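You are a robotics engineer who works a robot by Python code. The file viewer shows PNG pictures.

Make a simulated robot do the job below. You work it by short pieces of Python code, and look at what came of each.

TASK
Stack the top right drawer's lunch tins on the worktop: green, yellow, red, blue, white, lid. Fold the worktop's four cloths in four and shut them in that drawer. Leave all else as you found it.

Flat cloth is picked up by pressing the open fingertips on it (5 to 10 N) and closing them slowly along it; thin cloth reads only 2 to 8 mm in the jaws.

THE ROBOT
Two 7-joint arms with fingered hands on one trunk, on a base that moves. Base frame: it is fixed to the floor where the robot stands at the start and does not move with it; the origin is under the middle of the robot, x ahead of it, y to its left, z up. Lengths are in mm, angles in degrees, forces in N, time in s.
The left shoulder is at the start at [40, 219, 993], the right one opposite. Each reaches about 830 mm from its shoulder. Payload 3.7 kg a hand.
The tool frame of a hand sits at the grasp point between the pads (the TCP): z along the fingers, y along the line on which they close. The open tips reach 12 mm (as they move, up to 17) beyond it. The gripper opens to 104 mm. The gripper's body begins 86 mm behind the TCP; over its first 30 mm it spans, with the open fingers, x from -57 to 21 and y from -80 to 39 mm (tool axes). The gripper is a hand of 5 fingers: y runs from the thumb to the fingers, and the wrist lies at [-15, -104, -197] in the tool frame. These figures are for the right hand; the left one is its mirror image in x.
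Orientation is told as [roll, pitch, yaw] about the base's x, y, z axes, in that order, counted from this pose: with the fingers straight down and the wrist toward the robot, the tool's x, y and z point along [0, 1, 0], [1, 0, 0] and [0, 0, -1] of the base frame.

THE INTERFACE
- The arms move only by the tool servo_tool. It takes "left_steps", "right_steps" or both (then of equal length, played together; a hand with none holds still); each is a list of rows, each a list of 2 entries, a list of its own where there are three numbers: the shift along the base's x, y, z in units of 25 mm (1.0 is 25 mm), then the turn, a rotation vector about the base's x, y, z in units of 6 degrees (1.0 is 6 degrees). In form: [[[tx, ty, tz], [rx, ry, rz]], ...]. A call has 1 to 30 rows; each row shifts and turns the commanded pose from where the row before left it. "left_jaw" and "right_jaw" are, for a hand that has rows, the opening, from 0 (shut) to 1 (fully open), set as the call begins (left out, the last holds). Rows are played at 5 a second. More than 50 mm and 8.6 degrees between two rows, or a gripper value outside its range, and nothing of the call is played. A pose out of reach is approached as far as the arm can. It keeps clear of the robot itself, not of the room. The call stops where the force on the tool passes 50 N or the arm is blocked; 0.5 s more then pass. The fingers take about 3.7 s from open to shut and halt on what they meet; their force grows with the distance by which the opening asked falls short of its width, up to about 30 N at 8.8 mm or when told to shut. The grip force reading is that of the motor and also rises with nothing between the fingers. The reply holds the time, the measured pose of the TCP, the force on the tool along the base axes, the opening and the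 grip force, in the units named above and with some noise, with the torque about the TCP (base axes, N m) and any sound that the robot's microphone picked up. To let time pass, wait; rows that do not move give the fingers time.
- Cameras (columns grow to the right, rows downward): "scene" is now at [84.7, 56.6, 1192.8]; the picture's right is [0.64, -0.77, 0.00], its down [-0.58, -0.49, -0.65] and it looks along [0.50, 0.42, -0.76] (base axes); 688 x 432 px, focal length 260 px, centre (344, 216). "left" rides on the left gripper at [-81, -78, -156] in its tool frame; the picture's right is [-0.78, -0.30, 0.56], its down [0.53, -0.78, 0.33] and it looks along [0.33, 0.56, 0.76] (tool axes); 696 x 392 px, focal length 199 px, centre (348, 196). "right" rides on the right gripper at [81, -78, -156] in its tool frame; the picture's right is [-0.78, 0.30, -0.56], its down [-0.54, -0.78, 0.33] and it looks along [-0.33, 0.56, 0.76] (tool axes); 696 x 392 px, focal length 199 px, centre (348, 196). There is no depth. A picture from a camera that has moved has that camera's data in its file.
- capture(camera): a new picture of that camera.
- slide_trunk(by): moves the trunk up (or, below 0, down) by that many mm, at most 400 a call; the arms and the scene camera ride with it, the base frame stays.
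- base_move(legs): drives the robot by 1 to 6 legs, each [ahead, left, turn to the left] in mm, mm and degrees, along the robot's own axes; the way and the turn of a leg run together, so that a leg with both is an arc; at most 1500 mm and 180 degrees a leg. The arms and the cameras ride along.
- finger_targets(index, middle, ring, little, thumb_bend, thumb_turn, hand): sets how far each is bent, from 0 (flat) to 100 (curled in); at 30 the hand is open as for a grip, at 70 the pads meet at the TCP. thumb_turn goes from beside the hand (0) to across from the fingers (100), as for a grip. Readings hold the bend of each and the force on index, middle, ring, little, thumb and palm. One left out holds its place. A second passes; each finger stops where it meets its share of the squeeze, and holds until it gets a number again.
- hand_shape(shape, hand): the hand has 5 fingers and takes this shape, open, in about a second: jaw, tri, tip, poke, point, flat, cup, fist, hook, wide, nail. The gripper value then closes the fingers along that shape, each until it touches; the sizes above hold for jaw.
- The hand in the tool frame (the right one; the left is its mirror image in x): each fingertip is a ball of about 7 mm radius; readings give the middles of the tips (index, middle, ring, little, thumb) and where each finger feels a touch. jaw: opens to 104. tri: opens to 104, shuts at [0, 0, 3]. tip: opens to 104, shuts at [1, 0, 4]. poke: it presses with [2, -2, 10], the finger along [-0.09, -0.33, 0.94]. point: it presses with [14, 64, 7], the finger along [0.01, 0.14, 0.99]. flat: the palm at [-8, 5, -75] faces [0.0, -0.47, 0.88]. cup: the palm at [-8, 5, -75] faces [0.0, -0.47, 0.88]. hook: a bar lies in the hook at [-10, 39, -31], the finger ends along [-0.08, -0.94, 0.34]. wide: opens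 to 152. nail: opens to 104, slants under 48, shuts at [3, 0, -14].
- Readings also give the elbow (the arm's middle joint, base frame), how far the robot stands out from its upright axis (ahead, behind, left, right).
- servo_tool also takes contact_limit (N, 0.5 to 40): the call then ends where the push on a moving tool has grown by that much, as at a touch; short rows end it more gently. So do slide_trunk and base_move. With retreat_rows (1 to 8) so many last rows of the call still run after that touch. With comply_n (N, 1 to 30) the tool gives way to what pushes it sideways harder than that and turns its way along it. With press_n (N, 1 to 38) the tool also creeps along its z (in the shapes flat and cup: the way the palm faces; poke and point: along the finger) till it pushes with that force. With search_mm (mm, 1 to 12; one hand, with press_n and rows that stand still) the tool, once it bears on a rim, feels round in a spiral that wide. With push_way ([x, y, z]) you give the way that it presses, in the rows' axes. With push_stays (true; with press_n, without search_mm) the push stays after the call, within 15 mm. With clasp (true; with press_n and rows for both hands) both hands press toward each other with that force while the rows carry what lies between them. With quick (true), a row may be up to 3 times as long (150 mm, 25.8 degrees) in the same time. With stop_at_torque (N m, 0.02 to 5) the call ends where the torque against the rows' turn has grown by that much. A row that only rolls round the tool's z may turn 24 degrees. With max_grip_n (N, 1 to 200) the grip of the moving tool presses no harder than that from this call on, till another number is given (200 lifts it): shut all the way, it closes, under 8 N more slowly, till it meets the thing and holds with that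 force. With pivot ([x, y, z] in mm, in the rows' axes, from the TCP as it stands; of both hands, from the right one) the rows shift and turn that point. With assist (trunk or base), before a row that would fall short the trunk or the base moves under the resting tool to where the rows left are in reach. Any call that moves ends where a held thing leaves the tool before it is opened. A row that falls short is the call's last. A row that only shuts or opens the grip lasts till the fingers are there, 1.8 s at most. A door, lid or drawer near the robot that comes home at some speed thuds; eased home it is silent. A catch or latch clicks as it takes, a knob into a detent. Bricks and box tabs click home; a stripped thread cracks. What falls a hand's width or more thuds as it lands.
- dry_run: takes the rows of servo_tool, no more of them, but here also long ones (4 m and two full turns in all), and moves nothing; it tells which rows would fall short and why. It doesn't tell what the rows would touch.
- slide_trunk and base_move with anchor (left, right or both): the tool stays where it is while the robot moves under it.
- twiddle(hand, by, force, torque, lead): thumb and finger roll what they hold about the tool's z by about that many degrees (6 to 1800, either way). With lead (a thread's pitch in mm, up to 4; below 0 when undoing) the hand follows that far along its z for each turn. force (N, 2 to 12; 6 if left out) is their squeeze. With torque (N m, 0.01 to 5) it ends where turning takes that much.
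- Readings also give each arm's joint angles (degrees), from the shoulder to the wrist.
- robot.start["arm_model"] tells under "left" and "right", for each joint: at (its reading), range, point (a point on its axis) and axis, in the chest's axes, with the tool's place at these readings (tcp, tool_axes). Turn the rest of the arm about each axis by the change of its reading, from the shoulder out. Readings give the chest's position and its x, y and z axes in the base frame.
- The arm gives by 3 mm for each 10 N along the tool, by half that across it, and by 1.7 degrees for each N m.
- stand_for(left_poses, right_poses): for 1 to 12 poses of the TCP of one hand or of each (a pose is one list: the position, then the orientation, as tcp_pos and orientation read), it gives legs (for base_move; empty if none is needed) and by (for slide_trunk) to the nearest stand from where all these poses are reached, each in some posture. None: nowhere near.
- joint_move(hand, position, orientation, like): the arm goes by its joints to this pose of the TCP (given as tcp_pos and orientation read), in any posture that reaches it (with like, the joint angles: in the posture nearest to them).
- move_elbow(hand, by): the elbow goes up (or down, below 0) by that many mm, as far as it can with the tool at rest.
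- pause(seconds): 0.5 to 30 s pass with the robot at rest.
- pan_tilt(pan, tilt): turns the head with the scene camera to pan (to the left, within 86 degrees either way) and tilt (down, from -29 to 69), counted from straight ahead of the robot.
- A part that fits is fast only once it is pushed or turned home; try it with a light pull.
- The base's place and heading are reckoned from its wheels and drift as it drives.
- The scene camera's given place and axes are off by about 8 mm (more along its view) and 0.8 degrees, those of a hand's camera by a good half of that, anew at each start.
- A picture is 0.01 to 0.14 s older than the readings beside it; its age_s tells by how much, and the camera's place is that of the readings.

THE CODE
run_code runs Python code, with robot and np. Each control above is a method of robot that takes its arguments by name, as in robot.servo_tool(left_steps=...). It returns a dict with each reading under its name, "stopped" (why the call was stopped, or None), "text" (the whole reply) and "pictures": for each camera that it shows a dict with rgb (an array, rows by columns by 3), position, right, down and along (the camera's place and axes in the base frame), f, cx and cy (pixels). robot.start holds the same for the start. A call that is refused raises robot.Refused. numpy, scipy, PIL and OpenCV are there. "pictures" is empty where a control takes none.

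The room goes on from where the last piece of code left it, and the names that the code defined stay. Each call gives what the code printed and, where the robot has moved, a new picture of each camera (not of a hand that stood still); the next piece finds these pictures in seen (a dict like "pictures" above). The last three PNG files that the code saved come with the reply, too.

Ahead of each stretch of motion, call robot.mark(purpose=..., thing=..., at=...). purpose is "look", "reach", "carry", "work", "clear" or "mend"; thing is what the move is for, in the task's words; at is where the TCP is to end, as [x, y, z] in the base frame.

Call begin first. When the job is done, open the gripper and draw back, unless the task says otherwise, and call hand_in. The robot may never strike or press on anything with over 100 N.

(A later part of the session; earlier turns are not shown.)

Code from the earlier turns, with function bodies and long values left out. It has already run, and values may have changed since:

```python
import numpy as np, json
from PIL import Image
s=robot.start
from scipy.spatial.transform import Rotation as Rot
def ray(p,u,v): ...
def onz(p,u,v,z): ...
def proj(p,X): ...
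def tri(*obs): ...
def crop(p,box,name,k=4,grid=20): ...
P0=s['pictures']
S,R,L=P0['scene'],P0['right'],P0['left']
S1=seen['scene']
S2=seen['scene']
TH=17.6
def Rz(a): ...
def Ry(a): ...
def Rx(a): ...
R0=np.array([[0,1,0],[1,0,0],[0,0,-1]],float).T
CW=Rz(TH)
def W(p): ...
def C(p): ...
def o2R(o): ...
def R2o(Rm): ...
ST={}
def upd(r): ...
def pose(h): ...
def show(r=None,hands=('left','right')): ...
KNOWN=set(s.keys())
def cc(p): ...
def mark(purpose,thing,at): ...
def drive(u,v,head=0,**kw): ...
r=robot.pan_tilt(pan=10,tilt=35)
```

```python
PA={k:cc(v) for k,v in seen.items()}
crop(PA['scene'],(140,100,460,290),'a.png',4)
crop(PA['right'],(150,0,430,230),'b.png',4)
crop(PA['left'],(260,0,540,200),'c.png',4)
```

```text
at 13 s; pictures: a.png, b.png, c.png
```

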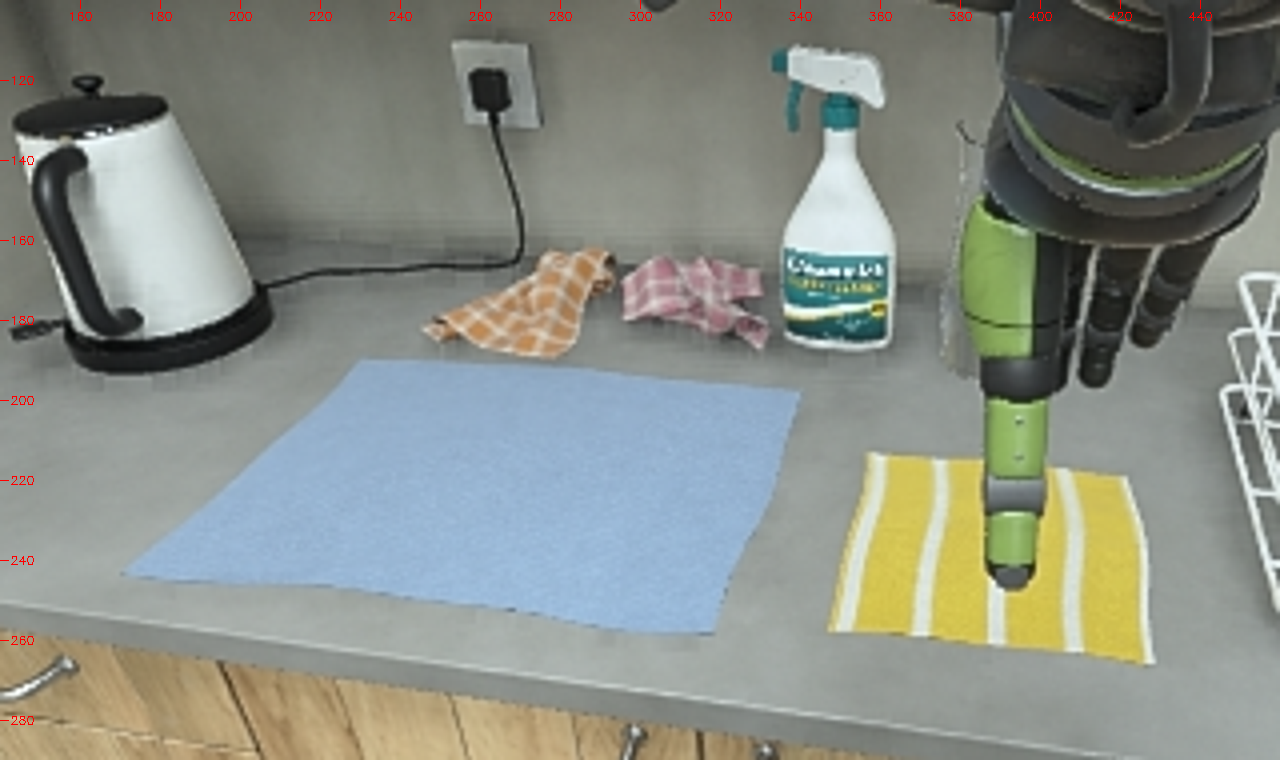

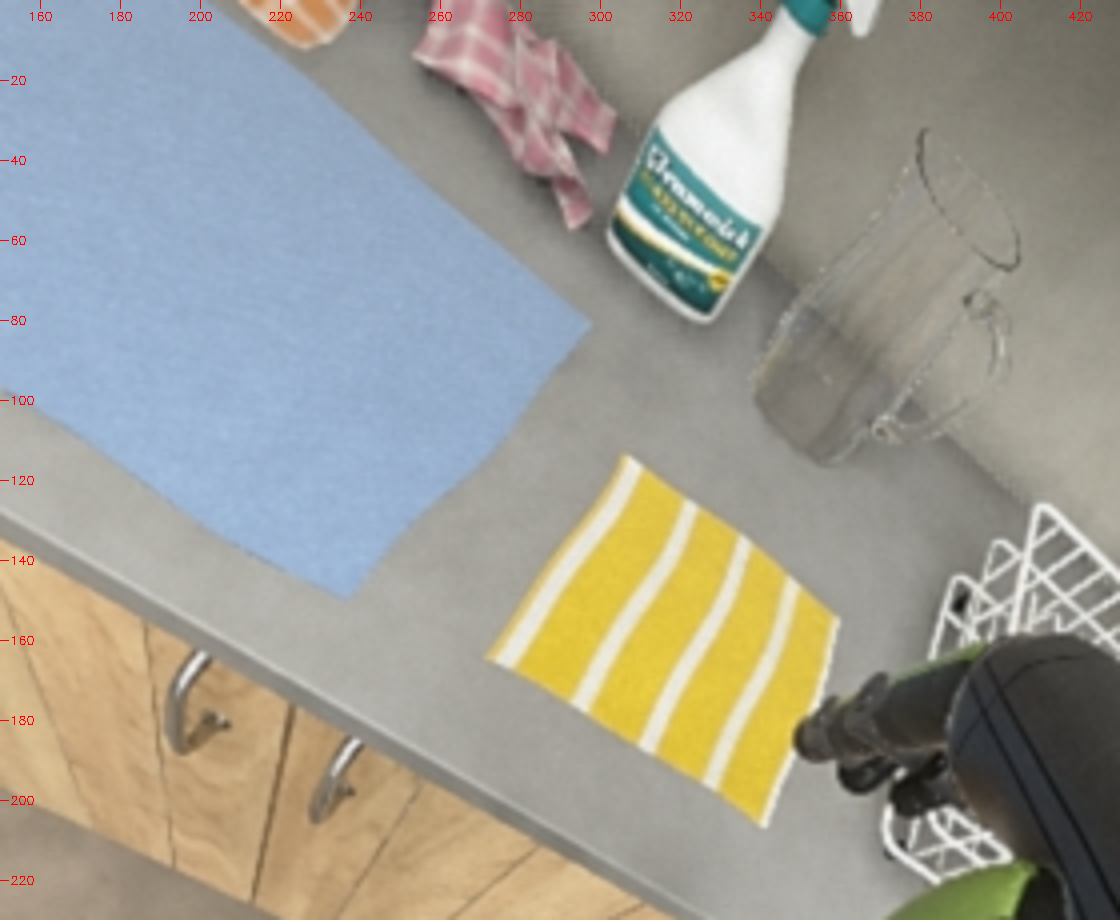

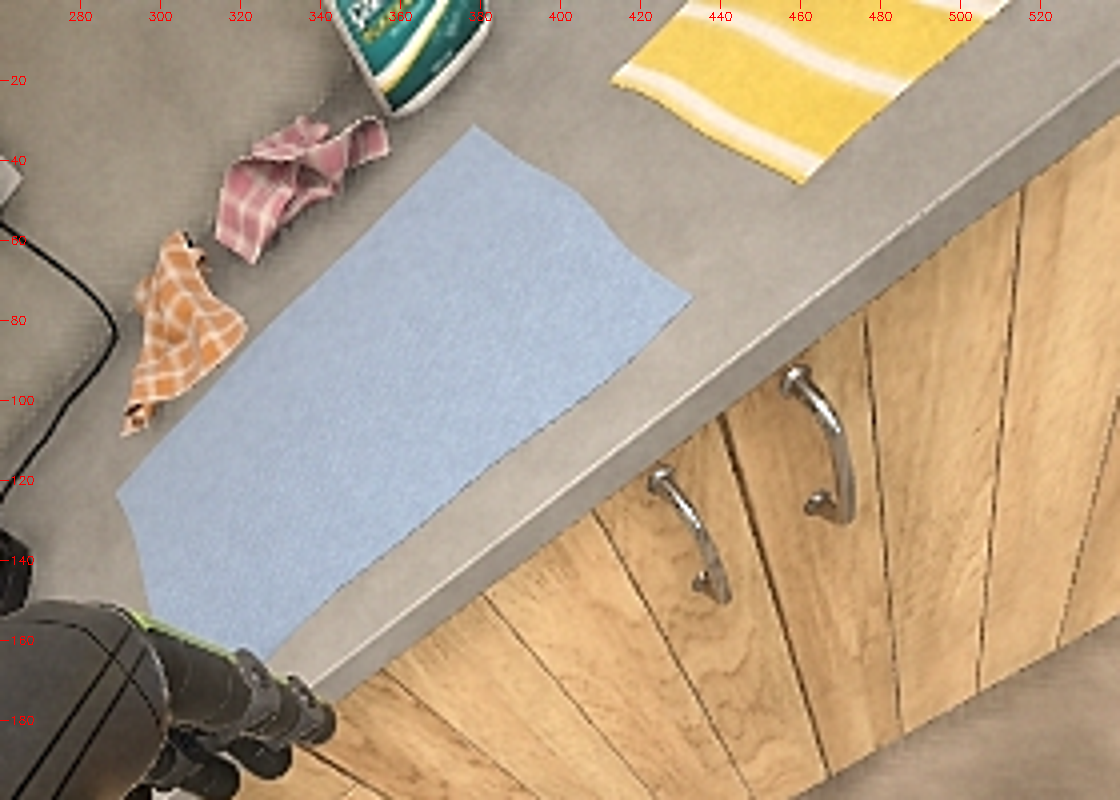

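```python
from scipy.optimize import least_squares
OFF={'scene':np.zeros(6),'left':np.zeros(6),'right':np.zeros(6)}
def fix(p,cam,off=None):
    o=OFF[cam] if off is None else off
    M=np.array([p['right'],p['down'],p['along']]).T
    U,_,Vt=np.linalg.svd(M);M=U@Vt
    M2=M@Rot.from_rotvec(np.radians(o[3:])).as_matrix()
    q=dict(p);q['position']=np.array(p['position'])+M@o[:3];q['right'],q['down'],q['along']=M2.T
    return q
def zz(x0,y0,k): return lambda a,b:(x0+a/k,y0+b/k)
sa=zz(140,100,4);ra=zz(150,0,4);la=zz(260,0,4)
s0=zz(280,130,5);l0=zz(320,0,4)
P0c={k:cc(v) for k,v in P0.items()}
# name: list of (cam, picture, uv), on-top flag
OBS={
 'bFR':[('scene',PA['scene'],sa(714,633)),('right',PA['right'],ra(349,599)),('left',PA['left'],la(693,297))],
 'bBR':[('scene',PA['scene'],sa(801,392)),('right',PA['right'],ra(593,323)),('left',PA['left'],la(475,125))],
 'bBL':[('scene',PA['scene'],sa(358,359)),('left',PA['left'],la(116,494))],
 'yFL':[('scene',PA['scene'],sa(829,631)),('right',PA['right'],ra(485,657)),('left',PA['left'],la(804,184))],
 'yBL':[('scene',PA['scene'],sa(868,452)),('right',PA['right'],ra(624,454)),('left',PA['left'],la(611,83))],
 'yFR':[('scene',PA['scene'],sa(1155,664)),('right',PA['right'],ra(765,828))],
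 'yBR':[('scene',PA['scene'],sa(1127,477)),('right',PA['right'],ra(840,620))],
 '_h1':[('scene',PA['scene'],sa(634,736)),('left',PA['left'],la(660,480))],
 '_h2':[('scene',PA['scene'],sa(766,750)),('left',PA['left'],la(795,378))],
 '_h1b':[('right',PA['right'],ra(217,719)),('left',PA['left'],la(703,584))],
 '_h2b':[('right',PA['right'],ra(345,790)),('left',PA['left'],la(818,505))],
 '_hl0':[('scene',P0c['scene'],s0(226,277)),('left',P0c['left'],l0(313,712))],
 '_hr0':[('scene',P0c['scene'],s0(590,384)),('left',P0c['left'],l0(600,395))],
 '_dt0':[('scene',P0c['scene'],s0(748,640)),('left',P0c['left'],l0(765,423)),('right',P0c['right'],(219,229))],
 '_db0':[('scene',P0c['scene'],s0(686,768)),('left',P0c['left'],l0(750,566))],
 '_seam0':[('scene',P0c['scene'],s0(891,598)),('left',P0c['left'],l0(846,256))],
 '_seam1':[('scene',P0c['scene'],s0(682,535)),('left',P0c['left'],l0(694,415))],
 '_seam2':[('scene',P0c['scene'],s0(142,362)),('left',P0c['left'],l0(293,852))],
 'corner0':[('scene',P0c['scene'],s0(1149,386)),('right',P0c['right'],(281,230))],
}
def bundle(OBS,verbose=True,zprior=None):
    names=list(OBS);X0=[tri(*[(p,*uv) for c,p,uv in OBS[n]])[0] for n in names]
    cams=['scene','left','right']
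    sig={'scene':np.array([6,6,10,.6,.6,.6]),'left':np.array([4,4,5,.45,.45,.45]),'right':np.array([4,4,5,.45,.45,.45])}
    def f(x):
        res=[];off={c:x[6*i:6*i+6] for i,c in enumerate(cams)};zt=x[18]
        for c in cams: res+=list(off[c]/sig[c])
        if zprior: res.append((zt-zprior[0])/zprior[1])
        for j,n in enumerate(names):
            X=x[19+3*j:22+3*j]
            for c,p,uv in OBS[n]: res+=list((proj(fix(p,c,off[c]),X)-np.array(uv))/0.7)
            if n[0]!='_': res.append((X[2]-zt)/1.5)
        return np.array(res)
    x0=np.r_[np.zeros(18),900,np.concatenate(X0)]
    sol=least_squares(f,x0,loss='soft_l1');x=sol.x
    for i,c in enumerate(cams): OFF[c]=x[6*i:6*i+6]
    if verbose:
        print('cost',sol.cost,'ztop',x[18])
        for c in cams: print(c,np.round(OFF[c],2).tolist())
        for j,n in enumerate(names):
            X=x[19+3*j:22+3*j]
            print(n,X,[np.round(proj(fix(p,c),X)-np.array(uv),1).tolist() for c,p,uv in OBS[n]])
    return x[18]
ZT=bundle(OBS)
Sx=fix(PA['scene'],'scene')
for n,uv in dict(bFL=sa(122,573),edgeL=sa(0,603),edgeR=sa(1100,757),edgeRR=(660,322),rackfootL=(468,262),rackfootR=(626,280),bottle=sa(838,349),jug=sa(960,378),kettle=sa(150,372),wallb=sa(300,240),wallb2=sa(930,290)).items(): print(n,onz(Sx,*uv,ZT))
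```

```text
cost 6.6499337781169245 ztop 914.0832847533939
scene [-8.7, 0.69, 8.45, 0.21, -0.5, -0.09]
left [-1.14, 1.52, 0.65, -0.6, 0.04, -0.07]
right [3.23, 1.4, 1.05, -0.34, 0.48, 0.25]
bFR [473.3 730.4 914.2] [[0.1, 0.0], [-0.0, -0.3], [0.2, 0.2]]
bBR [786.4 729.2 914.1] [[0.2, -0.5], [-0.2, 0.3], [-0.1, 0.0]]
bBL [ 774.7 1150.6  914.2] [[0.1, 0.0], [-0.1, 0.1]]
yFL [486.9 656.9 914.5] [[0.1, 0.0], [0.2, 0.3], [-0.3, 0.2]]
yBL [696.  658.7 913.9] [[-0.2, 0.4], [0.1, -0.0], [-0.2, -0.3]]
yFR [491.6 451.6 914. ] [[-0.3, 0.1], [0.4, 0.1]]
yBR [697.5 452.9 914. ] [[-0.1, -0.1], [0.0, 0.1]]
_h1 [454.8 788.1 826.3] [[0.0, -0.4], [0.2, 0.3]]
_h2 [455.1 695.  827.8] [[-0.0, 0.1], [-0.1, -0.1]]
_h1b [461.2 788.1 687.6] [[0.0, 0.0], [-0.0, -0.0]]
_h2b [460.1 692.8 687.1] [[-0.0, -0.3], [0.3, 0.1]]
_hl0 [454.9 232.5 816.9] [[-0.0, 0.0], [-0.0, -0.0]]
_hr0 [456.4  76.7 814.1] [[-0.1, 0.1], [-0.1, -0.1]]
_dt0 [458.6 -16.7 682.7] [[0.3, -0.1], [0.2, 0.2], [-0.1, -0.2]]
_db0 [458.8 -15.1 556. ] [[0.1, -0.1], [0.1, 0.2]]
_seam0 [461.9 -60.4 735.4] [[-0.3, 0.5], [-0.2, -0.4]]
_seam1 [460.8  25.2 738. ] [[0.2, -0.3], [0.1, 0.3]]
_seam2 [458.9 284.2 740.4] [[-0.3, 0.2], [-0.1, -0.3]]
corner0 [421.4 -80.2 913.8] [[0.1, -0.1], [-0.0, 0.1]]
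bFL [ 463.5 1153.4  914.1]
edgeL [ 422.4 1212.9  914.1]
edgeR [411.7 488.8 914.1]
edgeRR [408.6   6.3 914.1]
rackfootL [522.8 350.6 914.1]
rackfootR [521.6  -4.1 914.1]
bottle [867.7 708.6 914.1]
jug [831.2 590.8 914.1]
kettle [ 720.8 1327.8  914.1]
wallb [1028.1 1367.2  914.1]
wallb2 [1012.1  632.   914.1]
at 13 s; pictures: none, as the robot has not moved
```

```python
from scipy.spatial.transform import Slerp
def drive(u,v,head=0,**kw):
    b=ST['robot x, y, heading']
    d=Rz(-b[2])@(W([u,v,0])-np.array([b[0],b[1],0]))
    a=TH+head-b[2];t=np.radians(a)
    if abs(t)>1e-4:
        A=np.array([[np.sin(t),-(1-np.cos(t))],[1-np.cos(t),np.sin(t)]])/t
        d=np.linalg.solve(A,d[:2])
    return robot.base_move(legs=[[float(d[0]),float(d[1]),float(a)]],**kw)
def ori(roll=0,pitch=0,yaw=0): return o2R([roll,pitch,yaw])
def dense(start,wps,blend=40):
    P=[np.array(start[0],float)];Rs=[start[1]]
    for p,Rm in wps:
        P.append(np.array(P[-1] if p is None else p,float));Rs.append(Rs[-1] if Rm is None else Rm)
    pp=[P[0]];qq=[Rot.from_matrix(Rs[0]).as_quat()]
    for i in range(len(P)-1):
        rr=Rot.from_matrix([Rs[i],Rs[i+1]]);ang=np.degrees((rr[1]*rr[0].inv()).magnitude())
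        n=max(1,int(np.ceil(max(np.linalg.norm(P[i+1]-P[i]),ang*5.5))))
        t=np.arange(1,n+1)/n
        pp+=list(P[i]+np.outer(t,P[i+1]-P[i]))
        for q in Slerp([0,1],rr)(t).as_quat(): qq.append(q if q@qq[-1]>0 else -q)
    pp=np.array(pp);qq=np.array(qq);N=len(pp)
    if blend>1 and len(P)>2:
        p2=pp.copy();q2=qq.copy()
        for i in range(N):
            w=int(min(blend,i,N-1-i));p2[i]=pp[i-w:i+w+1].mean(0);q2[i]=qq[i-w:i+w+1].mean(0)
        pp,qq=p2,q2
    return pp,qq/np.linalg.norm(qq,axis=1)[:,None]
def prof(n,ease=2.0):
    k=np.arange(n)+0.5;w=np.minimum(1,np.minimum(k+0.3,n-k+0.3)/ease) if ease else np.ones(n)
    return np.r_[0,np.cumsum(w)/w.sum()]
def nrows(N,step,ease=2.0):
    n=1
    while np.diff(prof(n,ease)).max()*(N-1)>step: n+=1
    return n
def sample(d,n,ease=2.0):
    pp,qq=d;t=prof(n,ease)*(len(pp)-1);ix=np.arange(len(pp))
    p=np.array([np.interp(t,ix,pp[:,k]) for k in range(3)]).T
    q=np.array([np.interp(t,ix,qq[:,k]) for k in range(4)]).T
    return p,Rot.from_quat(q)
def torows(p,rr):
    return [[(W(p[i+1]-p[i])/25).tolist(),(W(np.degrees((rr[i+1]*rr[i].inv()).as_rotvec()))/6).tolist()] for i in range(len(p)-1)]
def plan(left=None,right=None,step=40,blend=40,ease=2.0,start=None,nmin=1):
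    D={h:dense((start or {}).get(h) or pose(h),w,blend) for h,w in(('left',left),('right',right)) if w is not None}
    n=max([nrows(len(d[0]),step,ease) for d in D.values()]+[nmin])
    return {h+'_steps':torows(*sample(d,n,ease)) for h,d in D.items()}
Z=[[0,0,0],[0,0,0]]
def go(left=None,right=None,step=40,blend=40,ease=2.0,hold=0,nmin=1,quiet=False,**kw):
    rows=plan(left,right,step,blend,ease,nmin=nmin)
    rows={k:v+[Z]*hold for k,v in rows.items()}
    n=len(next(iter(rows.values())))
    for i in range(0,n,30):
        r=robot.servo_tool(**{k:v[i:i+30] for k,v in rows.items()},**kw);upd(r)
        if r['stopped']: break
    if not quiet or r['stopped']: show(r,[h for h,w in(('left',left),('right',right)) if w is not None])
    return r
def dry(left=None,right=None,step=48,blend=40):
    rows=plan(left,right,step,blend,0)
    n=len(next(iter(rows.values())))
    while n>30:
        step*=1.2;rows=plan(left,right,step,blend,0);n=len(next(iter(rows.values())))
    r=robot.dry_run(**rows);print(n,'rows:',r['text']);return r
def pic(cam,r=None):
    p=(robot.capture(camera=cam) if r is None else r)['pictures'][cam]
    return fix(cc(p),cam)
def sp(cam): return fix(cc(seen[cam]),cam)
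Sf=fix(P0c['scene'],'scene');Lf=fix(P0c['left'],'left');Rf=fix(P0c['right'],'right')
print('bar',onz(Sf,*s0(380,407),815.5),onz(Lf,*l0(520,620),815.5),onz(Rf,60,213,815.5))
Rh=ori(0,-65,0);print(Rh)
dry(right=[([280,300,1050],ori(0,-30,0)),([300,155,870],Rh),([420,155,815],Rh),([70,155,815],Rh)])
```

```text
bar [412.9 147.3 815.5] [417.1 162.7 815.5] [419.8 131.8 815.5]
[[ 0.   0.4  0.9]
 [ 1.   0.   0. ]
 [ 0.   0.9 -0.4]]
22 rows: right hand would fall short: row 5, 6, 7, 8, 9, 10, 11, 17, 18, 19, 20, 21, 22 (row 5: joint 4 at its end (1 is at the shoulder); short by 35.0 mm and 4.0 degrees; another posture of the arm reaches the last pose; with assist the robot looks for a place from which the rows are in reach)
right fingertips at the last pose, as now bent (base frame): [[43.0, 181.0, 867.0], [50.0, 165.0, 868.0], [51.0, 148.0, 869.0], [39.0, 128.0, 876.0], [-3.0, 160.0, 762.0]]
at 13 s; pictures: scene
```

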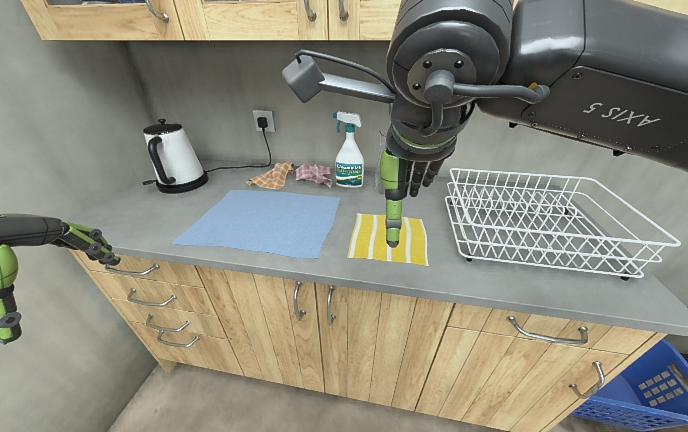

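```python
AM=s['arm_model']
def rodr(a,t):
    K=np.array([[0,-a[2],a[1]],[a[2],0,-a[0]],[-a[1],a[0],0]]);return np.eye(3)+np.sin(t)*K+(1-np.cos(t))*K@K
MD={}
for h in AM:
    m=AM[h];ax=np.array(m['axis'],float);ax/=np.linalg.norm(ax,axis=1)[:,None]
    T=np.array(m['tool_axes'],float).T;U,_,Vt=np.linalg.svd(T)
    MD[h]=dict(ax=ax,pt=np.array(m['point'],float),at=np.array(m['at'],float),rng=np.array(m['range'],float),tcp=np.array(m['tcp'],float),T=U@Vt)
def fk(h,q):
    m=MD[h];Rm=np.eye(3);t=np.zeros(3);pts=[];axs=[]
    for i in range(7):
        pts.append(Rm@m['pt'][i]+t);axs.append(Rm@m['ax'][i])
        Ri=rodr(m['ax'][i],np.radians(q[i]-m['at'][i]));t=t+Rm@(m['pt'][i]-Ri@m['pt'][i]);Rm=Rm@Ri
    return Rm@m['tcp']+t,Rm@m['T'],np.array(pts),np.array(axs)
def chest():
    return C(ST['chest position']),CW.T@np.array(ST['chest axes'],float).T
def ik(h,p,Rm,q0,ch=None,it=60,center=0.0):
    cp,cR=ch or chest();pt=cR.T@(np.array(p,float)-cp);Rt=cR.T@Rm;q=np.array(q0,float);rng=MD[h]['rng']
    mid=rng.mean(1);half=(rng[:,1]-rng[:,0])/2
    for k in range(it):
        x,Rx_,pts,axs=fk(h,q)
        e=np.r_[pt-x,Rot.from_matrix(Rt@Rx_.T).as_rotvec()*200]
        if np.linalg.norm(e)<0.3 and (k>3 or not center): break
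        J=np.vstack([np.cross(axs,x-pts).T,axs.T*200])
        w=np.ones(7)
        for _ in range(3):
            Jw=J*w;Ji=Jw.T@np.linalg.inv(Jw@Jw.T+25*np.eye(6))
            dq=np.degrees(w*(Ji@e))
            if center and k<it-15: dq+=w*((np.eye(7)-Ji@Jw)@(-center*((q-mid)/half)**5))
            bad=((q+dq<rng[:,0]+2)&(dq<0)&(q<rng[:,0]+2.5))|((q+dq>rng[:,1]-2)&(dq>0)&(q>rng[:,1]-2.5))
            if not (bad&(w>0)).any(): break
            w[bad]=0
        dq*=min(1,15/max(1e-9,np.abs(dq).max()));q=np.clip(q+dq,rng[:,0]+2,rng[:,1]-2)
    x,Rx_,pts,axs=fk(h,q)
    return q,np.linalg.norm(pt-x),np.degrees(Rot.from_matrix(Rt@Rx_.T).magnitude()),(cR@pts.T).T+cp
def sim(h,wps,ch=None,q0=None,start=None,every=3,verbose=True):
    d=dense(start or pose(h),wps);n=nrows(len(d[0]),40,0);p,rr=sample(d,n,0);q=np.array(ST[h+'_joint angles'] if q0 is None else q0,float);worst=0
    for i in range(n+1):
        q,ep,er,pts=ik(h,p[i],rr[i].as_matrix(),q,ch,center=4);worst=max(worst,ep+3*er)
        if verbose and (i%every==0 or i==n or ep+3*er>3): print(i,p[i].round(),'q',q.round(),'err',round(ep),round(er),'elb',pts[3].round(),'wr',pts[5].round())
    return worst,q
for h in('left','right'):
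    x,Rm,pts,_=fk(h,ST[h+'_joint angles']);cp,cR=chest();print(cR@x+cp,pose(h)[0],R2o(cR@Rm))
for pit,yaw in((-65,0),(-55,0),(-45,0)):
    Rh=ori(0,pit,yaw);print(pit)
    sim('right',[([400,300,1100],ori(0,-20,0)),([330,155,890],Rh),([420,155,815],Rh),([70,155,815],Rh)])
```

```text
[ 153.8  956.4 1122.1] [ 153.7  958.2 1120.7] [ 0.3 -0.3 -1.4]
[ 301.4  563.  1187.3] [ 301.4  564.5 1186.4] [-0.1  0.2 -0.8]
-65
0 [ 301.  564. 1186.] q [118.  16. -80. 102. -97.  99. -95.] err 0 0 elb [ 185.  265. 1322.] wr [ 198.  552. 1384.]
3 [ 341.  458. 1152.] q [ 117.   36.  -88.  117. -107.   88. -100.] err 0 0 elb [ 149.  160. 1295.] wr [ 210.  445. 1333.]
6 [ 380.  352. 1117.] q [ 111.   56.  -93.  123. -121.   75. -110.] err 0 0 elb [  89.   80. 1243.] wr [ 226.  338. 1278.]
9 [ 384.  267. 1052.] q [  96.   76.  -97.  130. -153.   55. -104.] err 0 0 elb [   2.   31. 1181.] wr [ 195.  252. 1170.]
12 [353. 202. 958.] q [ -16.   33.   14.  126. -162.   25. -161.] err 0 0 elb [-144.  159.  916.] wr [ 134.  187. 1004.]
15 [355. 155. 869.] q [ -18.   31.    8.   98. -160.  -19. -168.] err 0 0 elb [-155.  171.  910.] wr [132. 140. 858.]
18 [386. 155. 815.] q [  -9.   31.   -0.   82. -159.  -28. -170.] err 0 0 elb [-112.  175.  901.] wr [163. 140. 804.]
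21 [268. 155. 815.] q [ -32.   30.    9.   96. -158.  -35. -170.] err 0 0 elb [-217.  179.  930.] wr [ 45. 140. 804.]
24 [149. 155. 815.] q [ -52.   27.   14.  101. -158.  -48. -169.] err 0 0 elb [-298.  189.  987.] wr [-74. 140. 804.]
26 [ 70. 155. 815.] q [ -63.   25.   16.  100. -160.  -60. -168.] err 0 0 elb [-334.  203. 1026.] wr [-153.  140.  804.]
-55
0 [ 301.  564. 1186.] q [118.  16. -80. 102. -97.  99. -95.] err 0 0 elb [ 185.  265. 1322.] wr [ 198.  552. 1384.]
3 [ 341.  458. 1152.] q [ 117.   36.  -88.  117. -107.   88. -100.] err 0 0 elb [ 149.  160. 1295.] wr [ 210.  445. 1333.]
6 [ 380.  352. 1117.] q [ 111.   56.  -93.  123. -121.   75. -110.] err 0 0 elb [  89.   80. 1243.] wr [ 226.  338. 1278.]
9 [ 384.  267. 1052.] q [  97.   76.  -97.  129. -149.   56. -107.] err 0 0 elb [   6.   32. 1183.] wr [ 199.  252. 1178.]
12 [353. 202. 958.] q [ -14.   38.   14.  127. -160.   35. -158.] err 0 0 elb [-130.  138.  929.] wr [ 141.  187. 1029.]
15 [355. 155. 869.] q [ -20.   34.   10.  105. -160.   -4. -165.] err 0 0 elb [-158.  156.  921.] wr [134. 140. 897.]
18 [386. 155. 815.] q [ -11.   33.    2.   90. -158.  -12. -169.] err 0 0 elb [-120.  163.  909.] wr [165. 140. 843.]
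21 [268. 155. 815.] q [ -35.   32.   12.  104. -157.  -19. -169.] err 0 0 elb [-228.  168.  943.] wr [ 46. 140. 843.]
24 [149. 155. 815.] q [ -57.   28.   18.  110. -158.  -34. -168.] err 0 0 elb [-311.  184. 1008.] wr [-72. 140. 843.]
26 [ 70. 155. 815.] q [ -64.   23.   19.  104. -162.  -49. -165.] err 12 3 elb [-340.  209. 1030.] wr [-144.  142.  822.]
-45
0 [ 301.  564. 1186.] q [118.  16. -80. 102. -97.  99. -95.] err 0 0 elb [ 185.  265. 1322.] wr [ 198.  552. 1384.]
3 [ 341.  458. 1152.] q [ 117.   36.  -88.  117. -107.   88. -100.] err 0 0 elb [ 149.  160. 1295.] wr [ 210.  445. 1333.]
6 [ 380.  352. 1117.] q [ 111.   56.  -93.  123. -121.   75. -110.] err 0 0 elb [  89.   80. 1243.] wr [ 226.  338. 1278.]
9 [ 384.  267. 1052.] q [  99.   75.  -97.  128. -145.   57. -109.] err 0 0 elb [   9.   33. 1186.] wr [ 205.  252. 1185.]
12 [353. 202. 958.] q [ -13.   51.    9.  128. -161.   41. -144.] err 0 0 elb [-115.   87.  977.] wr [ 151.  187. 1053.]
15 [355. 155. 869.] q [ -19.   39.   10.  110. -161.   11. -159.] err 0 0 elb [-151.  132.  938.] wr [142. 140. 935.]
18 [386. 155. 815.] q [ -11.   37.    2.   96. -160.    4. -163.] err 0 0 elb [-118.  147.  920.] wr [173. 140. 881.]
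21 [268. 155. 815.] q [ -37.   34.   15.  111. -159.   -3. -165.] err 0 0 elb [-229.  156.  954.] wr [ 55. 140. 881.]
24 [149. 155. 815.] q [ -61.   30.   22.  117. -158.  -19. -165.] err 0 0 elb [-317.  176. 1025.] wr [-64. 140. 881.]
25 [110. 155. 815.] q [ -64.   25.   23.  116. -162.  -25. -164.] err 10 2 elb [-336.  198. 1033.] wr [-97. 146. 869.]
26 [ 70. 155. 815.] q [ -64.   22.   20.  110. -162.  -36. -166.] err 30 7 elb [-342.  214. 1029.] wr [-127.  151.  840.]
at 13 s; pictures: none, as the robot has not moved
```

```python
Rh=ori(0,-65,0)
def dry(left=None,right=None,step=48,blend=40):
    rows=plan(left,right,step,blend,0)
    n=len(next(iter(rows.values())))
    while n>30:
        step*=1.2;rows=plan(left,right,step,blend,0);n=len(next(iter(rows.values())))
    r=robot.dry_run(**rows);print(n,'rows:',' | '.join(l for l in r['text'].split('\n') if 'fingertips' not in l));return r
pre=[([400,300,1110],ori(0,-20,0)),([340,155,880],Rh),([420,155,815],Rh)]
r=dry(right=pre);print({k:v for k,v in r.items() if k not in('pictures','text')})
dry(right=pre+[([70,155,815],Rh)])
dry(right=pre+[([70,155,815],ori(0,-40,0))])
dry(right=pre+[([70,155,815],ori(0,-80,0))])
```

```text
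15 rows: right hand would fall short: row 9 (row 9: joint 5 at its end (1 is at the shoulder); short by 21.0 mm and 3.0 degrees; another posture of the arm reaches the last pose; with assist the robot looks for a place from which the rows are in reach)
{'stopped': None, 'right hand would fall short': 'row 9 (row 9: joint 5 at its end (1 is at the shoulder); short by 21.0 mm and 3.0 degrees; another posture of the arm reaches the last pose; with assist the robot looks for a place from which the rows are in reach)', 'right fingertips at the last pose, as now bent (base frame)': [[377.0, 287.0, 867.0], [383.0, 271.0, 867.0], [385.0, 254.0, 869.0], [372.0, 234.0, 875.0], [331.0, 266.0, 761.0]]}
22 rows: right hand would fall short: row 9, 22 (row 9: joint 5 at its end (1 is at the shoulder); short by 38.0 mm and 6.0 degrees; another posture of the arm reaches the last pose; with assist the robot looks for a place from which the rows are in reach)
22 rows: right hand would fall short: row 9, 21, 22 (row 9: joint 5 at its end (1 is at the shoulder); short by 38.0 mm and 6.0 degrees; another posture of the arm reaches the last pose; with assist the robot looks for a place from which the rows are in reach)
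22 rows: right hand would fall short: row 9 (row 9: joint 5 at its end (1 is at the shoulder); short by 38.0 mm and 6.0 degrees; another posture of the arm reaches the last pose; with assist the robot looks for a place from which the rows are in reach)
at 13 s; pictures: scene
```

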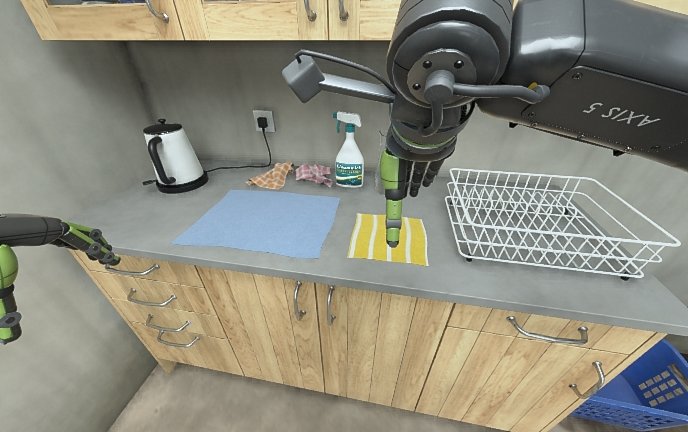

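```python
ppre=np.array([335,155,853.]);Rh=ori(0,-68,0)
q0=np.array(ST['right_joint angles']);cp,cR=chest()
for seed in ([-15,30,5,95,20,20,10],[10,45,-30,100,0,20,30],[30,55,-50,105,0,20,40],[60,65,-70,105,0,20,60]):
    q1,ep,er,pts=ik('right',ppre,Rh,seed);print('q1',q1,ep,er,'elb',pts[3])
    for t in np.linspace(0,1,7):
        x,Rm,pts,_=fk('right',q0+t*(q1-q0));print('   ',cR@x+cp,R2o(cR@Rm),'elb',cR@pts[3]+cp)
    w,qe=sim('right',[([420,155,815],Rh),([60,155,815],Rh)],q0=q1,start=(ppre,Rh),every=4)
```

```text
q1 [-20.6  30.    7.7  94.8  20.6  28.1  11.1] 0.009782487972172516 0.00086082247600004 elb [-166.9  176.4  910.5]
    [ 301.4  563.  1187.3] [-0.1  0.2 -0.8] elb [ 190.1  265.1 1313.3]
    [ 230.   631.1 1148.5] [34.9 40.   5.4] elb [ 218.6  250.  1199.5]
    [ 214.3  642.2 1191.8] [122.3  69.7  70.4] elb [ 201.6  234.8 1084.3]
    [ 284.1  580.1 1218.8] [-158.5   35.5  129.6] elb [142.3 219.8 985.5]
    [ 377.5  457.6 1155. ] [-134.6  -12.   130.8] elb [ 50.5 205.1 918.1]
    [ 407.4  305.4 1009.4] [-107.5  -56.9  110.4] elb [-58.5 190.6 892.1]
    [335. 155. 853.] [ -0. -68.   0.] elb [-166.9  176.4  910.5]
0 [335. 155. 853.] q [-21.  30.   8.  95.  21.  28.  11.] err 0 0 elb [-167.  176.  911.] wr [113. 140. 830.]
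4 [363. 155. 815.] q [-13.  29.   2.  83.  19.  34.  11.] err 0 0 elb [-130.  181.  899.] wr [141. 140. 792.]
8 [211. 155. 815.] q [-40.  27.  11.  97.  20.  45.  11.] err 0 0 elb [-255.  189.  947.] wr [-11. 140. 792.]
12 [ 60. 155. 815.] q [-61.  21.  17.  97.  16.  64.  16.] err 0 0 elb [-336.  219. 1015.] wr [-162.  140.  792.]
q1 [-20.1  27.1  10.3  94.8  12.3  27.2  17.5] 0.0015401644892191306 0.00025057318851369925 elb [-167.   189.4  903.1]
    [ 301.4  563.  1187.3] [-0.1  0.2 -0.8] elb [ 190.1  265.1 1313.3]
    [ 233.3  634.9 1151.5] [35.4 39.   4.6] elb [ 219.2  252.4 1200.1]
    [ 220.2  648.1 1194.6] [119.7  69.8  65.9] elb [ 203.4  239.6 1084.9]
    [ 290.2  586.8 1220.3] [-157.3   36.8  128.7] elb [145.3 226.8 985. ]
    [ 382.6  464.  1155.7] [-133.   -11.   130.1] elb [ 54.1 214.1 915.5]
    [ 410.8  309.8 1009.7] [-106.   -56.2  109.7] elb [-55.9 201.7 886.9]
    [335. 155. 853.] [ -0. -68.   0.] elb [-167.   189.4  903.1]
0 [335. 155. 853.] q [-20.  27.  10.  95.  12.  27.  17.] err 0 0 elb [-167.  189.  903.] wr [113. 140. 830.]
4 [363. 155. 815.] q [-12.  26.   5.  83.  11.  33.  17.] err 0 0 elb [-130.  194.  892.] wr [141. 140. 792.]
8 [211. 155. 815.] q [-39.  24.  15.  97.  13.  43.  17.] err 0 0 elb [-256.  207.  938.] wr [-11. 140. 792.]
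12 [ 60. 155. 815.] q [-59.  17.  21.  97.  10.  63.  21.] err 0 0 elb [-338.  240. 1005.] wr [-162.  140.  792.]
q1 [-20.6  29.8   7.9  94.8  20.   28.   11.5] 0.01458074725916058 0.00115664871541348 elb [-167.   177.3  910. ]
    [ 301.4  563.  1187.3] [-0.1  0.2 -0.8] elb [ 190.1  265.1 1313.3]
    [ 230.2  631.3 1148.7] [35.  39.9  5.4] elb [ 218.6  250.1 1199.5]
    [ 214.6  642.6 1192. ] [122.1  69.7  70.1] elb [ 201.7  235.2 1084.3]
    [ 284.5  580.6 1219. ] [-158.5   35.6  129.6] elb [142.5 220.3 985.4]
    [ 377.9  458.  1155. ] [-134.5  -11.9  130.8] elb [ 50.8 205.7 917.9]
    [ 407.6  305.7 1009.4] [-107.4  -56.8  110.3] elb [-58.3 191.3 891.7]
    [335. 155. 853.] [  0. -68.  -0.] elb [-167.   177.3  910. ]
0 [335. 155. 853.] q [-21.  30.   8.  95.  20.  28.  12.] err 0 0 elb [-167.  177.  910.] wr [113. 140. 830.]
4 [363. 155. 815.] q [-12.  29.   2.  83.  19.  34.  12.] err 0 0 elb [-130.  182.  899.] wr [141. 140. 792.]
8 [211. 155. 815.] q [-40.  27.  12.  97.  20.  44.  12.] err 0 0 elb [-255.  190.  947.] wr [-11. 140. 792.]
12 [ 60. 155. 815.] q [-61.  21.  18.  97.  16.  64.  16.] err 0 0 elb [-336.  220. 1015.] wr [-162.  140.  792.]
q1 [-21.1  33.7   4.3  94.9  30.5  29.8   3.6] 0.20802175563824057 0.013575652748713116 elb [-165.5  160.2  920.7]
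    [ 301.4  563.  1187.3] [-0.1  0.2 -0.8] elb [ 190.1  265.1 1313.3]
    [ 226.2  625.8 1144.7] [34.2 41.2  6.2] elb [ 217.7  246.8 1198.8]
    [ 207.4  634.2 1188. ] [125.5  69.6  75.8] elb [ 199.2  228.6 1083.9]
    [ 276.7  571.3 1216.4] [-159.8   34.   131. ] elb [138.5 210.8 986.7]
    [ 371.2  449.5 1153.6] [-136.5  -13.2  131.7] elb [ 46.4 193.5 922.1]
    [ 403.   300.1 1008.9] [-109.1  -57.7  111.2] elb [-61.  176.6 899.5]
    [335.  155.  853.2] [  0. -68.  -0.] elb [-165.5  160.2  920.7]
0 [335. 155. 853.] q [-21.  34.   4.  95.  30.  30.   4.] err 0 0 elb [-165.  160.  921.] wr [113. 140. 830.]
4 [363. 155. 815.] q [-12.  33.  -3.  83.  29.  35.   5.] err 0 0 elb [-128.  165.  909.] wr [141. 140. 792.]
8 [211. 155. 815.] q [-41.  32.   7.  97.  30.  47.   4.] err 0 0 elb [-250.  167.  960.] wr [-11. 140. 792.]
12 [ 60. 155. 815.] q [-63.  27.  12.  97.  24.  66.   9.] err 0 0 elb [-329.  191. 1028.] wr [-162.  140.  792.]
at 13 s; pictures: none, as the robot has not moved
```

```python
for w1 in (([400,520,1130],ori(0,-60,0)),([380,480,1100],ori(0,-70,0)),([380,450,1080],ori(0,-80,-10))):
    wp=[w1,([350,300,960],ori(0,-75,0)),(ppre,Rh),([420,155,815],Rh),([60,155,815],ori(0,-72,0))]
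    print(w1[0]);sim('right',wp,every=3);dry(right=wp)
```

```text
err 98 62 elb [ 163.  141. 1139.] wr [119. 352. 939.]
30 [138. 155. 815.] q [  87.   42. -145.  132. -162.  113.  -32.] err 107 65 elb [ 151.  127. 1142.] wr [ 98. 348. 956.]
31 [ 99. 155. 815.] q [  87.   46. -145.  137. -162.  113.  -35.] err 116 69 elb [ 139.  113. 1144.] wr [ 79. 344. 973.]
32 [ 60. 155. 815.] q [  86.   49. -145.  142. -162.  113.  -37.] err 126 72 elb [ 125.  101. 1143.] wr [ 61. 340. 986.]
27 rows: right hand would fall short: row 9, 10, 11, 12, 13, 14, 15, 16, 17, 18, 19, 22, 23, 24, 25, 26, 27 (row 9: joint 3, 5 at its end (1 is at the shoulder); short by 43.0 mm and 2.0 degrees; another posture of the arm reaches the last pose; with assist the robot looks for a place from which the rows are in reach)
[380, 480, 1100]
0 [ 301.  564. 1186.] q [118.  16. -80. 102. -97.  99. -95.] err 0 0 elb [ 185.  265. 1322.] wr [ 198.  552. 1384.]
3 [ 325.  539. 1160.] q [ 122.   22.  -93.  121. -117.   92.  -81.] err 0 0 elb [ 169.  233. 1332.] wr [ 157.  526. 1307.]
6 [ 349.  513. 1134.] q [ 122.   22. -110.  133. -148.   96.  -64.] err 0 0 elb [ 173.  232. 1325.] wr [ 139.  499. 1209.]
9 [ 373.  488. 1108.] q [ 131.   -1. -145.  133. -162.  107.  -25.] err 2 1 elb [ 165.  348. 1367.] wr [ 149.  477. 1104.]
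10 [ 377.  472. 1094.] q [ 126.   -1. -145.  131. -162.  113.  -26.] err 10 5 elb [ 181.  350. 1345.] wr [ 151.  482. 1084.]
11 [ 374.  446. 1074.] q [ 124.    2. -145.  131. -162.  113.  -27.] err 19 10 elb [ 187.  333. 1336.] wr [ 151.  473. 1081.]
12 [ 369.  415. 1050.] q [ 121.    6. -145.  132. -162.  113.  -29.] err 29 15 elb [ 192.  311. 1324.] wr [ 150.  461. 1076.]
13 [ 364.  385. 1026.] q [ 119.   10. -145.  133. -162.  113.  -30.] err 38 21 elb [ 196.  289. 1311.] wr [ 151.  450. 1070.]
14 [ 359.  354. 1002.] q [ 116.   13. -145.  132. -162.  113.  -31.] err 46 26 elb [ 200.  268. 1295.] wr [ 154.  440. 1061.]
15 [354. 324. 978.] q [ 113.   17. -145.  131. -162.  113.  -32.] err 54 31 elb [ 201.  249. 1277.] wr [ 159.  430. 1050.]
16 [350. 293. 955.] q [ 109.   20. -145.  129. -162.  113.  -32.] err 60 35 elb [ 202.  231. 1258.] wr [ 166.  420. 1036.]
17 [346. 261. 932.] q [ 106.   23. -145.  126. -162.  113.  -32.] err 65 39 elb [ 201.  216. 1237.] wr [ 174.  409. 1018.]
18 [343. 230. 908.] q [ 101.   26. -145.  123. -162.  113.  -32.] err 68 43 elb [ 199.  203. 1215.] wr [183. 398. 996.]
19 [340. 199. 885.] q [  97.   28. -145.  118. -162.  113.  -30.] err 70 46 elb [ 197.  193. 1191.] wr [193. 385. 969.]
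20 [340. 171. 863.] q [  92.   29. -145.  112. -162.  113.  -28.] err 70 49 elb [ 196.  190. 1165.] wr [204. 373. 936.]
21 [358. 156. 844.] q [  86.   26. -145.  102. -162.  113.  -24.] err 66 51 elb [ 199.  200. 1138.] wr [222. 368. 898.]
22 [391. 155. 828.] q [  83.   24. -145.   92. -162.  109.  -24.] err 60 51 elb [ 203.  214. 1122.] wr [251. 364. 874.]
23 [400. 155. 818.] q [  81.   23. -145.   88. -162.  106.  -24.] err 57 51 elb [ 203.  219. 1113.] wr [261. 362. 862.]
24 [373. 155. 815.] q [  79.   23. -145.   91. -162.  113.  -20.] err 59 51 elb [ 200.  220. 1101.] wr [234. 369. 850.]
25 [334. 155. 815.] q [  81.   26. -145.   98. -162.  113.  -21.] err 65 52 elb [ 196.  204. 1110.] wr [211. 365. 865.]
26 [295. 155. 815.] q [  82.   29. -145.  106. -162.  113.  -23.] err 72 54 elb [ 190.  188. 1119.] wr [188. 362. 883.]
27 [256. 155. 815.] q [  84.   32. -145.  113. -162.  113.  -25.] err 81 56 elb [ 182.  172. 1128.] wr [164. 358. 901.]
28 [216. 155. 815.] q [  85.   35. -145.  120. -162.  113.  -27.] err 89 59 elb [ 173.  157. 1134.] wr [141. 355. 920.]
29 [177. 155. 815.] q [  86.   39. -145.  126. -162.  113.  -29.] err 98 62 elb [ 163.  142. 1139.] wr [119. 352. 938.]
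30 [138. 155. 815.] q [  86.   42. -145.  132. -162.  113.  -32.] err 107 65 elb [ 151.  127. 1142.] wr [ 98. 348. 956.]
31 [ 99. 155. 815.] q [  87.   46. -145.  137. -162.  113.  -34.] err 116 69 elb [ 139.  114. 1143.] wr [ 78. 344. 972.]
32 [ 60. 155. 815.] q [  86.   49. -145.  142. -162.  113.  -37.] err 126 72 elb [ 126.  101. 1142.] wr [ 61. 341. 985.]
27 rows: right hand would fall short: row 8, 9, 10, 11, 12, 13, 14, 15, 16, 17, 18, 19, 21, 22, 23, 24, 25, 26, 27 (row 8: joint 3, 5 at its end (1 is at the shoulder); short by 6.0 mm and 2.0 degrees; another posture of the arm reaches the last pose; with assist the robot looks for a place from which the rows are in reach)
[380, 450, 1080]
0 [ 301.  564. 1186.] q [118.  16. -80. 102. -97.  99. -95.] err 0 0 elb [ 185.  265. 1322.] wr [ 198.  552. 1384.]
3 [ 323.  534. 1158.] q [ 123.   20.  -94.  121. -116.   94.  -79.] err 0 0 elb [ 168.  241. 1338.] wr [ 153.  532. 1304.]
6 [ 344.  503. 1129.] q [ 124.   17. -113.  133. -143.  101.  -59.] err 0 0 elb [ 171.  256. 1341.] wr [ 133.  512. 1203.]
9 [ 365.  472. 1101.] q [ 129.   -6. -145.  132. -152.  112.  -22.] err 0 0 elb [ 168.  375. 1360.] wr [ 142.  490. 1091.]
10 [ 372.  462. 1091.] q [ 125.    1. -145.  130. -162.  113.  -30.] err 13 6 elb [ 183.  337. 1342.] wr [ 159.  477. 1085.]
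11 [ 377.  448. 1079.] q [ 123.    2. -145.  128. -162.  113.  -30.] err 22 12 elb [ 188.  331. 1334.] wr [ 169.  477. 1080.]
12 [ 375.  424. 1059.] q [ 121.    5. -145.  128. -162.  113.  -31.] err 30 16 elb [ 193.  315. 1324.] wr [ 169.  469. 1075.]
13 [ 369.  393. 1035.] q [ 119.    9. -145.  129. -162.  113.  -31.] err 36 20 elb [ 197.  294. 1312.] wr [ 165.  456. 1069.]
14 [ 363.  363. 1010.] q [ 116.   13. -145.  130. -162.  113.  -31.] err 44 25 elb [ 200.  273. 1297.] wr [ 163.  444. 1061.]
15 [356. 332. 986.] q [ 114.   16. -145.  130. -162.  113.  -32.] err 52 30 elb [ 201.  254. 1281.] wr [ 163.  433. 1052.]
16 [351. 301. 961.] q [ 110.   20. -145.  129. -162.  113.  -32.] err 59 34 elb [ 202.  236. 1263.] wr [ 165.  423. 1039.]
17 [347. 270. 938.] q [ 107.   23. -145.  127. -162.  113.  -32.] err 64 38 elb [ 201.  219. 1242.] wr [ 172.  412. 1023.]
18 [344. 238. 914.] q [ 102.   25. -145.  124. -162.  113.  -32.] err 67 42 elb [ 200.  205. 1220.] wr [ 181.  400. 1001.]
19 [340. 206. 891.] q [  98.   27. -145.  119. -162.  113.  -31.] err 70 46 elb [ 198.  195. 1196.] wr [191. 388. 975.]
20 [339. 175. 867.] q [  93.   29. -145.  113. -162.  113.  -29.] err 70 49 elb [ 196.  189. 1171.] wr [201. 375. 944.]
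21 [353. 158. 847.] q [  87.   27. -145.  104. -162.  113.  -25.] err 67 50 elb [ 198.  197. 1143.] wr [218. 368. 906.]
22 [385. 155. 830.] q [  83.   24. -145.   94. -162.  110.  -24.] err 61 51 elb [ 202.  212. 1123.] wr [245. 365. 876.]
23 [401. 155. 819.] q [  82.   23. -145.   88. -162.  106.  -24.] err 57 51 elb [ 203.  219. 1114.] wr [261. 361. 864.]
24 [378. 155. 815.] q [  79.   22. -145.   90. -162.  112.  -20.] err 58 51 elb [ 201.  220. 1101.] wr [238. 368. 850.]
25 [339. 155. 815.] q [  80.   25. -145.   97. -162.  113.  -21.] err 64 52 elb [ 196.  206. 1109.] wr [214. 365. 863.]
26 [299. 155. 815.] q [  82.   29. -145.  105. -162.  113.  -23.] err 71 54 elb [ 190.  190. 1118.] wr [190. 362. 881.]
27 [259. 155. 815.] q [  84.   32. -145.  112. -162.  113.  -25.] err 80 56 elb [ 183.  173. 1127.] wr [166. 359. 900.]
28 [219. 155. 815.] q [  85.   35. -145.  119. -162.  113.  -27.] err 89 59 elb [ 174.  158. 1133.] wr [143. 355. 919.]
29 [179. 155. 815.] q [  86.   39. -145.  126. -162.  113.  -29.] err 97 62 elb [ 163.  142. 1138.] wr [120. 352. 937.]
30 [140. 155. 815.] q [  86.   42. -145.  132. -162.  113.  -32.] err 107 65 elb [ 152.  128. 1141.] wr [ 99. 348. 955.]
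31 [100. 155. 815.] q [  86.   46. -145.  137. -162.  113.  -34.] err 116 68 elb [ 139.  114. 1143.] wr [ 79. 344. 971.]
32 [ 60. 155. 815.] q [  86.   49. -145.  142. -162.  113.  -37.] err 125 72 elb [ 126.  101. 1142.] wr [ 60. 340. 985.]
27 rows: right hand would fall short: row 9, 10, 11, 12, 13, 14, 15, 16, 17, 18, 19, 20, 21, 22, 23, 24, 25, 26, 27 (row 9: joint 3, 6 at its end (1 is at the shoulder); short by 20.0 mm and 8.0 degrees; another posture of the arm reaches the last pose; with assist the robot looks for a place from which the rows are in reach)
at 13 s; pictures: scene
```

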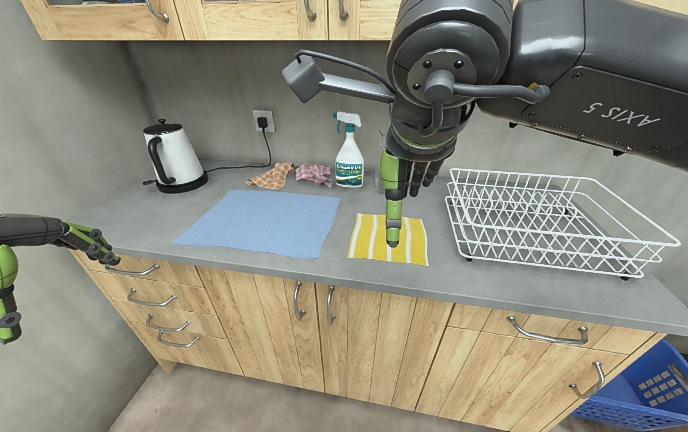

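```python
for wp in ([([380,300,1090],ori(0,-15,0)),([330,170,920],ori(0,-35,0)),(ppre,Rh)],
           [([380,300,1090],ori(0,-10,0)),([300,190,900],ori(0,-25,0)),(ppre,Rh)],
           [([390,280,1090],ori(-15,-20,0)),([330,170,920],ori(-15,-45,0)),(ppre,Rh)]):
    dry(right=wp,step=38)
    dry(right=wp+[([420,155,815],Rh),([60,155,815],ori(0,-75,0))],step=40)
```

```text
19 rows: right hand would fall short: row 12 (row 12: joint 5 at its end (1 is at the shoulder); short by 6.0 mm and 1.0 degrees; another posture of the arm reaches the last pose; with assist the robot looks for a place from which the rows are in reach)
29 rows: every row is in reach
21 rows: right hand would fall short: row 14 (row 14: joint 5 at its end (1 is at the shoulder); short by 29.0 mm and 3.0 degrees; another posture of the arm reaches the last pose; with assist the robot looks for a place from which the rows are in reach)
26 rows: right hand would fall short: row 11 (row 11: joint 5 at its end (1 is at the shoulder); short by 33.0 mm and 3.0 degrees; another posture of the arm reaches the last pose; with assist the robot looks for a place from which the rows are in reach)
18 rows: right hand would fall short: row 11, 12, 13, 14, 15, 16, 17, 18 (row 11: joint 5 at its end (1 is at the shoulder); short by 14.0 mm and 2.0 degrees; another posture of the arm reaches the last pose; with assist the robot looks for a place from which the rows are in reach)
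29 rows: right hand would fall short: row 11, 12, 13, 14, 15, 16, 17, 18, 19, 20, 21, 22, 24, 25, 26, 27, 28, 29 (row 11: joint 5 at its end (1 is at the shoulder); short by 31.0 mm and 4.0 degrees; another posture of the arm reaches the last pose; with assist the robot looks for a place from which the rows are in reach)
at 13 s; pictures: scene
```

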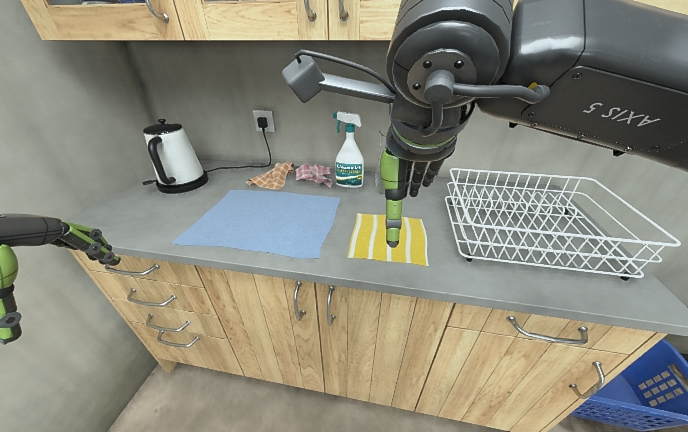

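```python
ppre=np.array([345,155,845.]);Rh=ori(0,-68,0)
best=None
for ro in (12,6,0,20):
    wp=[([380,300,1090],ori(ro,-15,0)),([325,170,920],ori(ro,-38,0)),(ppre,Rh)]
    r=robot.dry_run(**plan(right=wp,step=38));print(ro,r['text'][:120])
    if 'every row' in r['text']: best=wp;break
if best:
    mark('reach','top right drawer handle',ppre)
    r=go(right=best,step=38,right_jaw=0.5)
```

```text
12 right hand would fall short: row 13, 14, 15, 16, 17, 18, 19, 20 (row 13: joint 5 at its end (1 is at the shoulder); shor
6 right hand would fall short: row 13 (row 13: joint 5 at its end (1 is at the shoulder); short by 25.0 mm and 3.0 degrees
0 right hand would fall short: row 13 (row 13: joint 5 at its end (1 is at the shoulder); short by 27.0 mm and 3.0 degrees
20 right hand would fall short: row 14, 15, 16, 17, 18, 19, 20, 21 (row 14: joint 3, 5 at its end (1 is at the shoulder); s
at 13 s; pictures: scene
```

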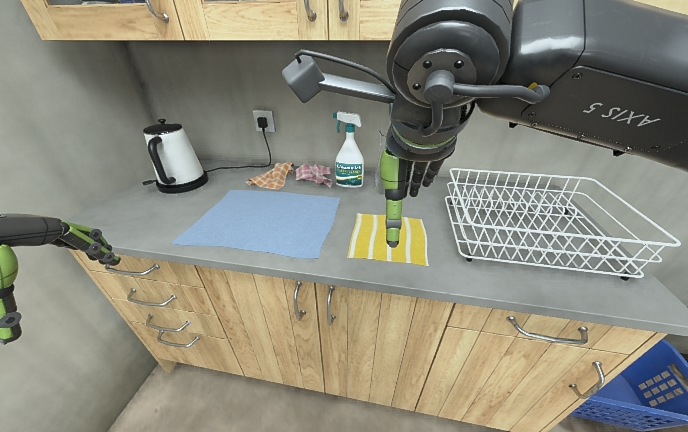

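```python
def yawrange(h,p,seed,ch,pitch=0,y0=0):
    q0,ep,er,pts=ik(h,p,Rz(y0)@ori(0,pitch,0),seed,ch,it=100,center=4)
    if ep+er>2: return None
    out=[]
    for sg in(-1,1):
        q=q0;y=y0
        while abs(y-y0)<180:
            q2,ep,er,_=ik(h,p,Rz(y+sg*10)@ori(0,pitch,0),q,ch,center=4,it=40)
            if ep+er>2 or np.abs(q2-q).max()>45: break
            q=q2;y+=sg*10
        out.append(y)
    return out,q0.round(),pts[3].round()
ch=(np.array([0,0,1200.]),np.eye(3))
for p in([450,-100,920],[600,0,920],[350,0,920],[250,-400,770]):
    print(p,'A',yawrange('right',p,[70,50,-70,100,-120,80,-110],ch))
    print(p,'B',yawrange('right',p,[70,50,-70,100,60,-80,70],ch))
```

```text
[450, -100, 920] A ([-180, 60], array([  69.,   38.,  -83.,  121., -144.,   88.,  -99.]), array([ 284., -402., 1107.]))
[450, -100, 920] B ([-90, 180], array([ 68.,  38., -82., 121.,  35., -88.,  81.]), array([ 283., -401., 1103.]))
[600, 0, 920] A ([-70, 40], array([  75.,   12.,  -83.,   76., -139.,   74., -112.]), array([ 344., -267., 1121.]))
[600, 0, 920] B ([-70, 100], array([ 74.,  12., -81.,  76.,  40., -75.,  67.]), array([ 343., -266., 1117.]))
[350, 0, 920] A ([-180, 80], array([  69.,   17.,  -91.,  128., -147.,  108.,  -78.]), array([ 327., -295., 1087.]))
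[350, 0, 920] B ([-60, 180], array([  67.,   17.,  -89.,  128.,   32., -109.,  101.]), array([ 325., -295., 1081.]))
[250, -400, 770] A None
[250, -400, 770] B ([-120, 180], array([  36.,   96., -101.,  124.,  -24.,  -31.,  109.]), array([  30., -539., 1207.]))
at 13 s; pictures: none, as the robot has not moved
```

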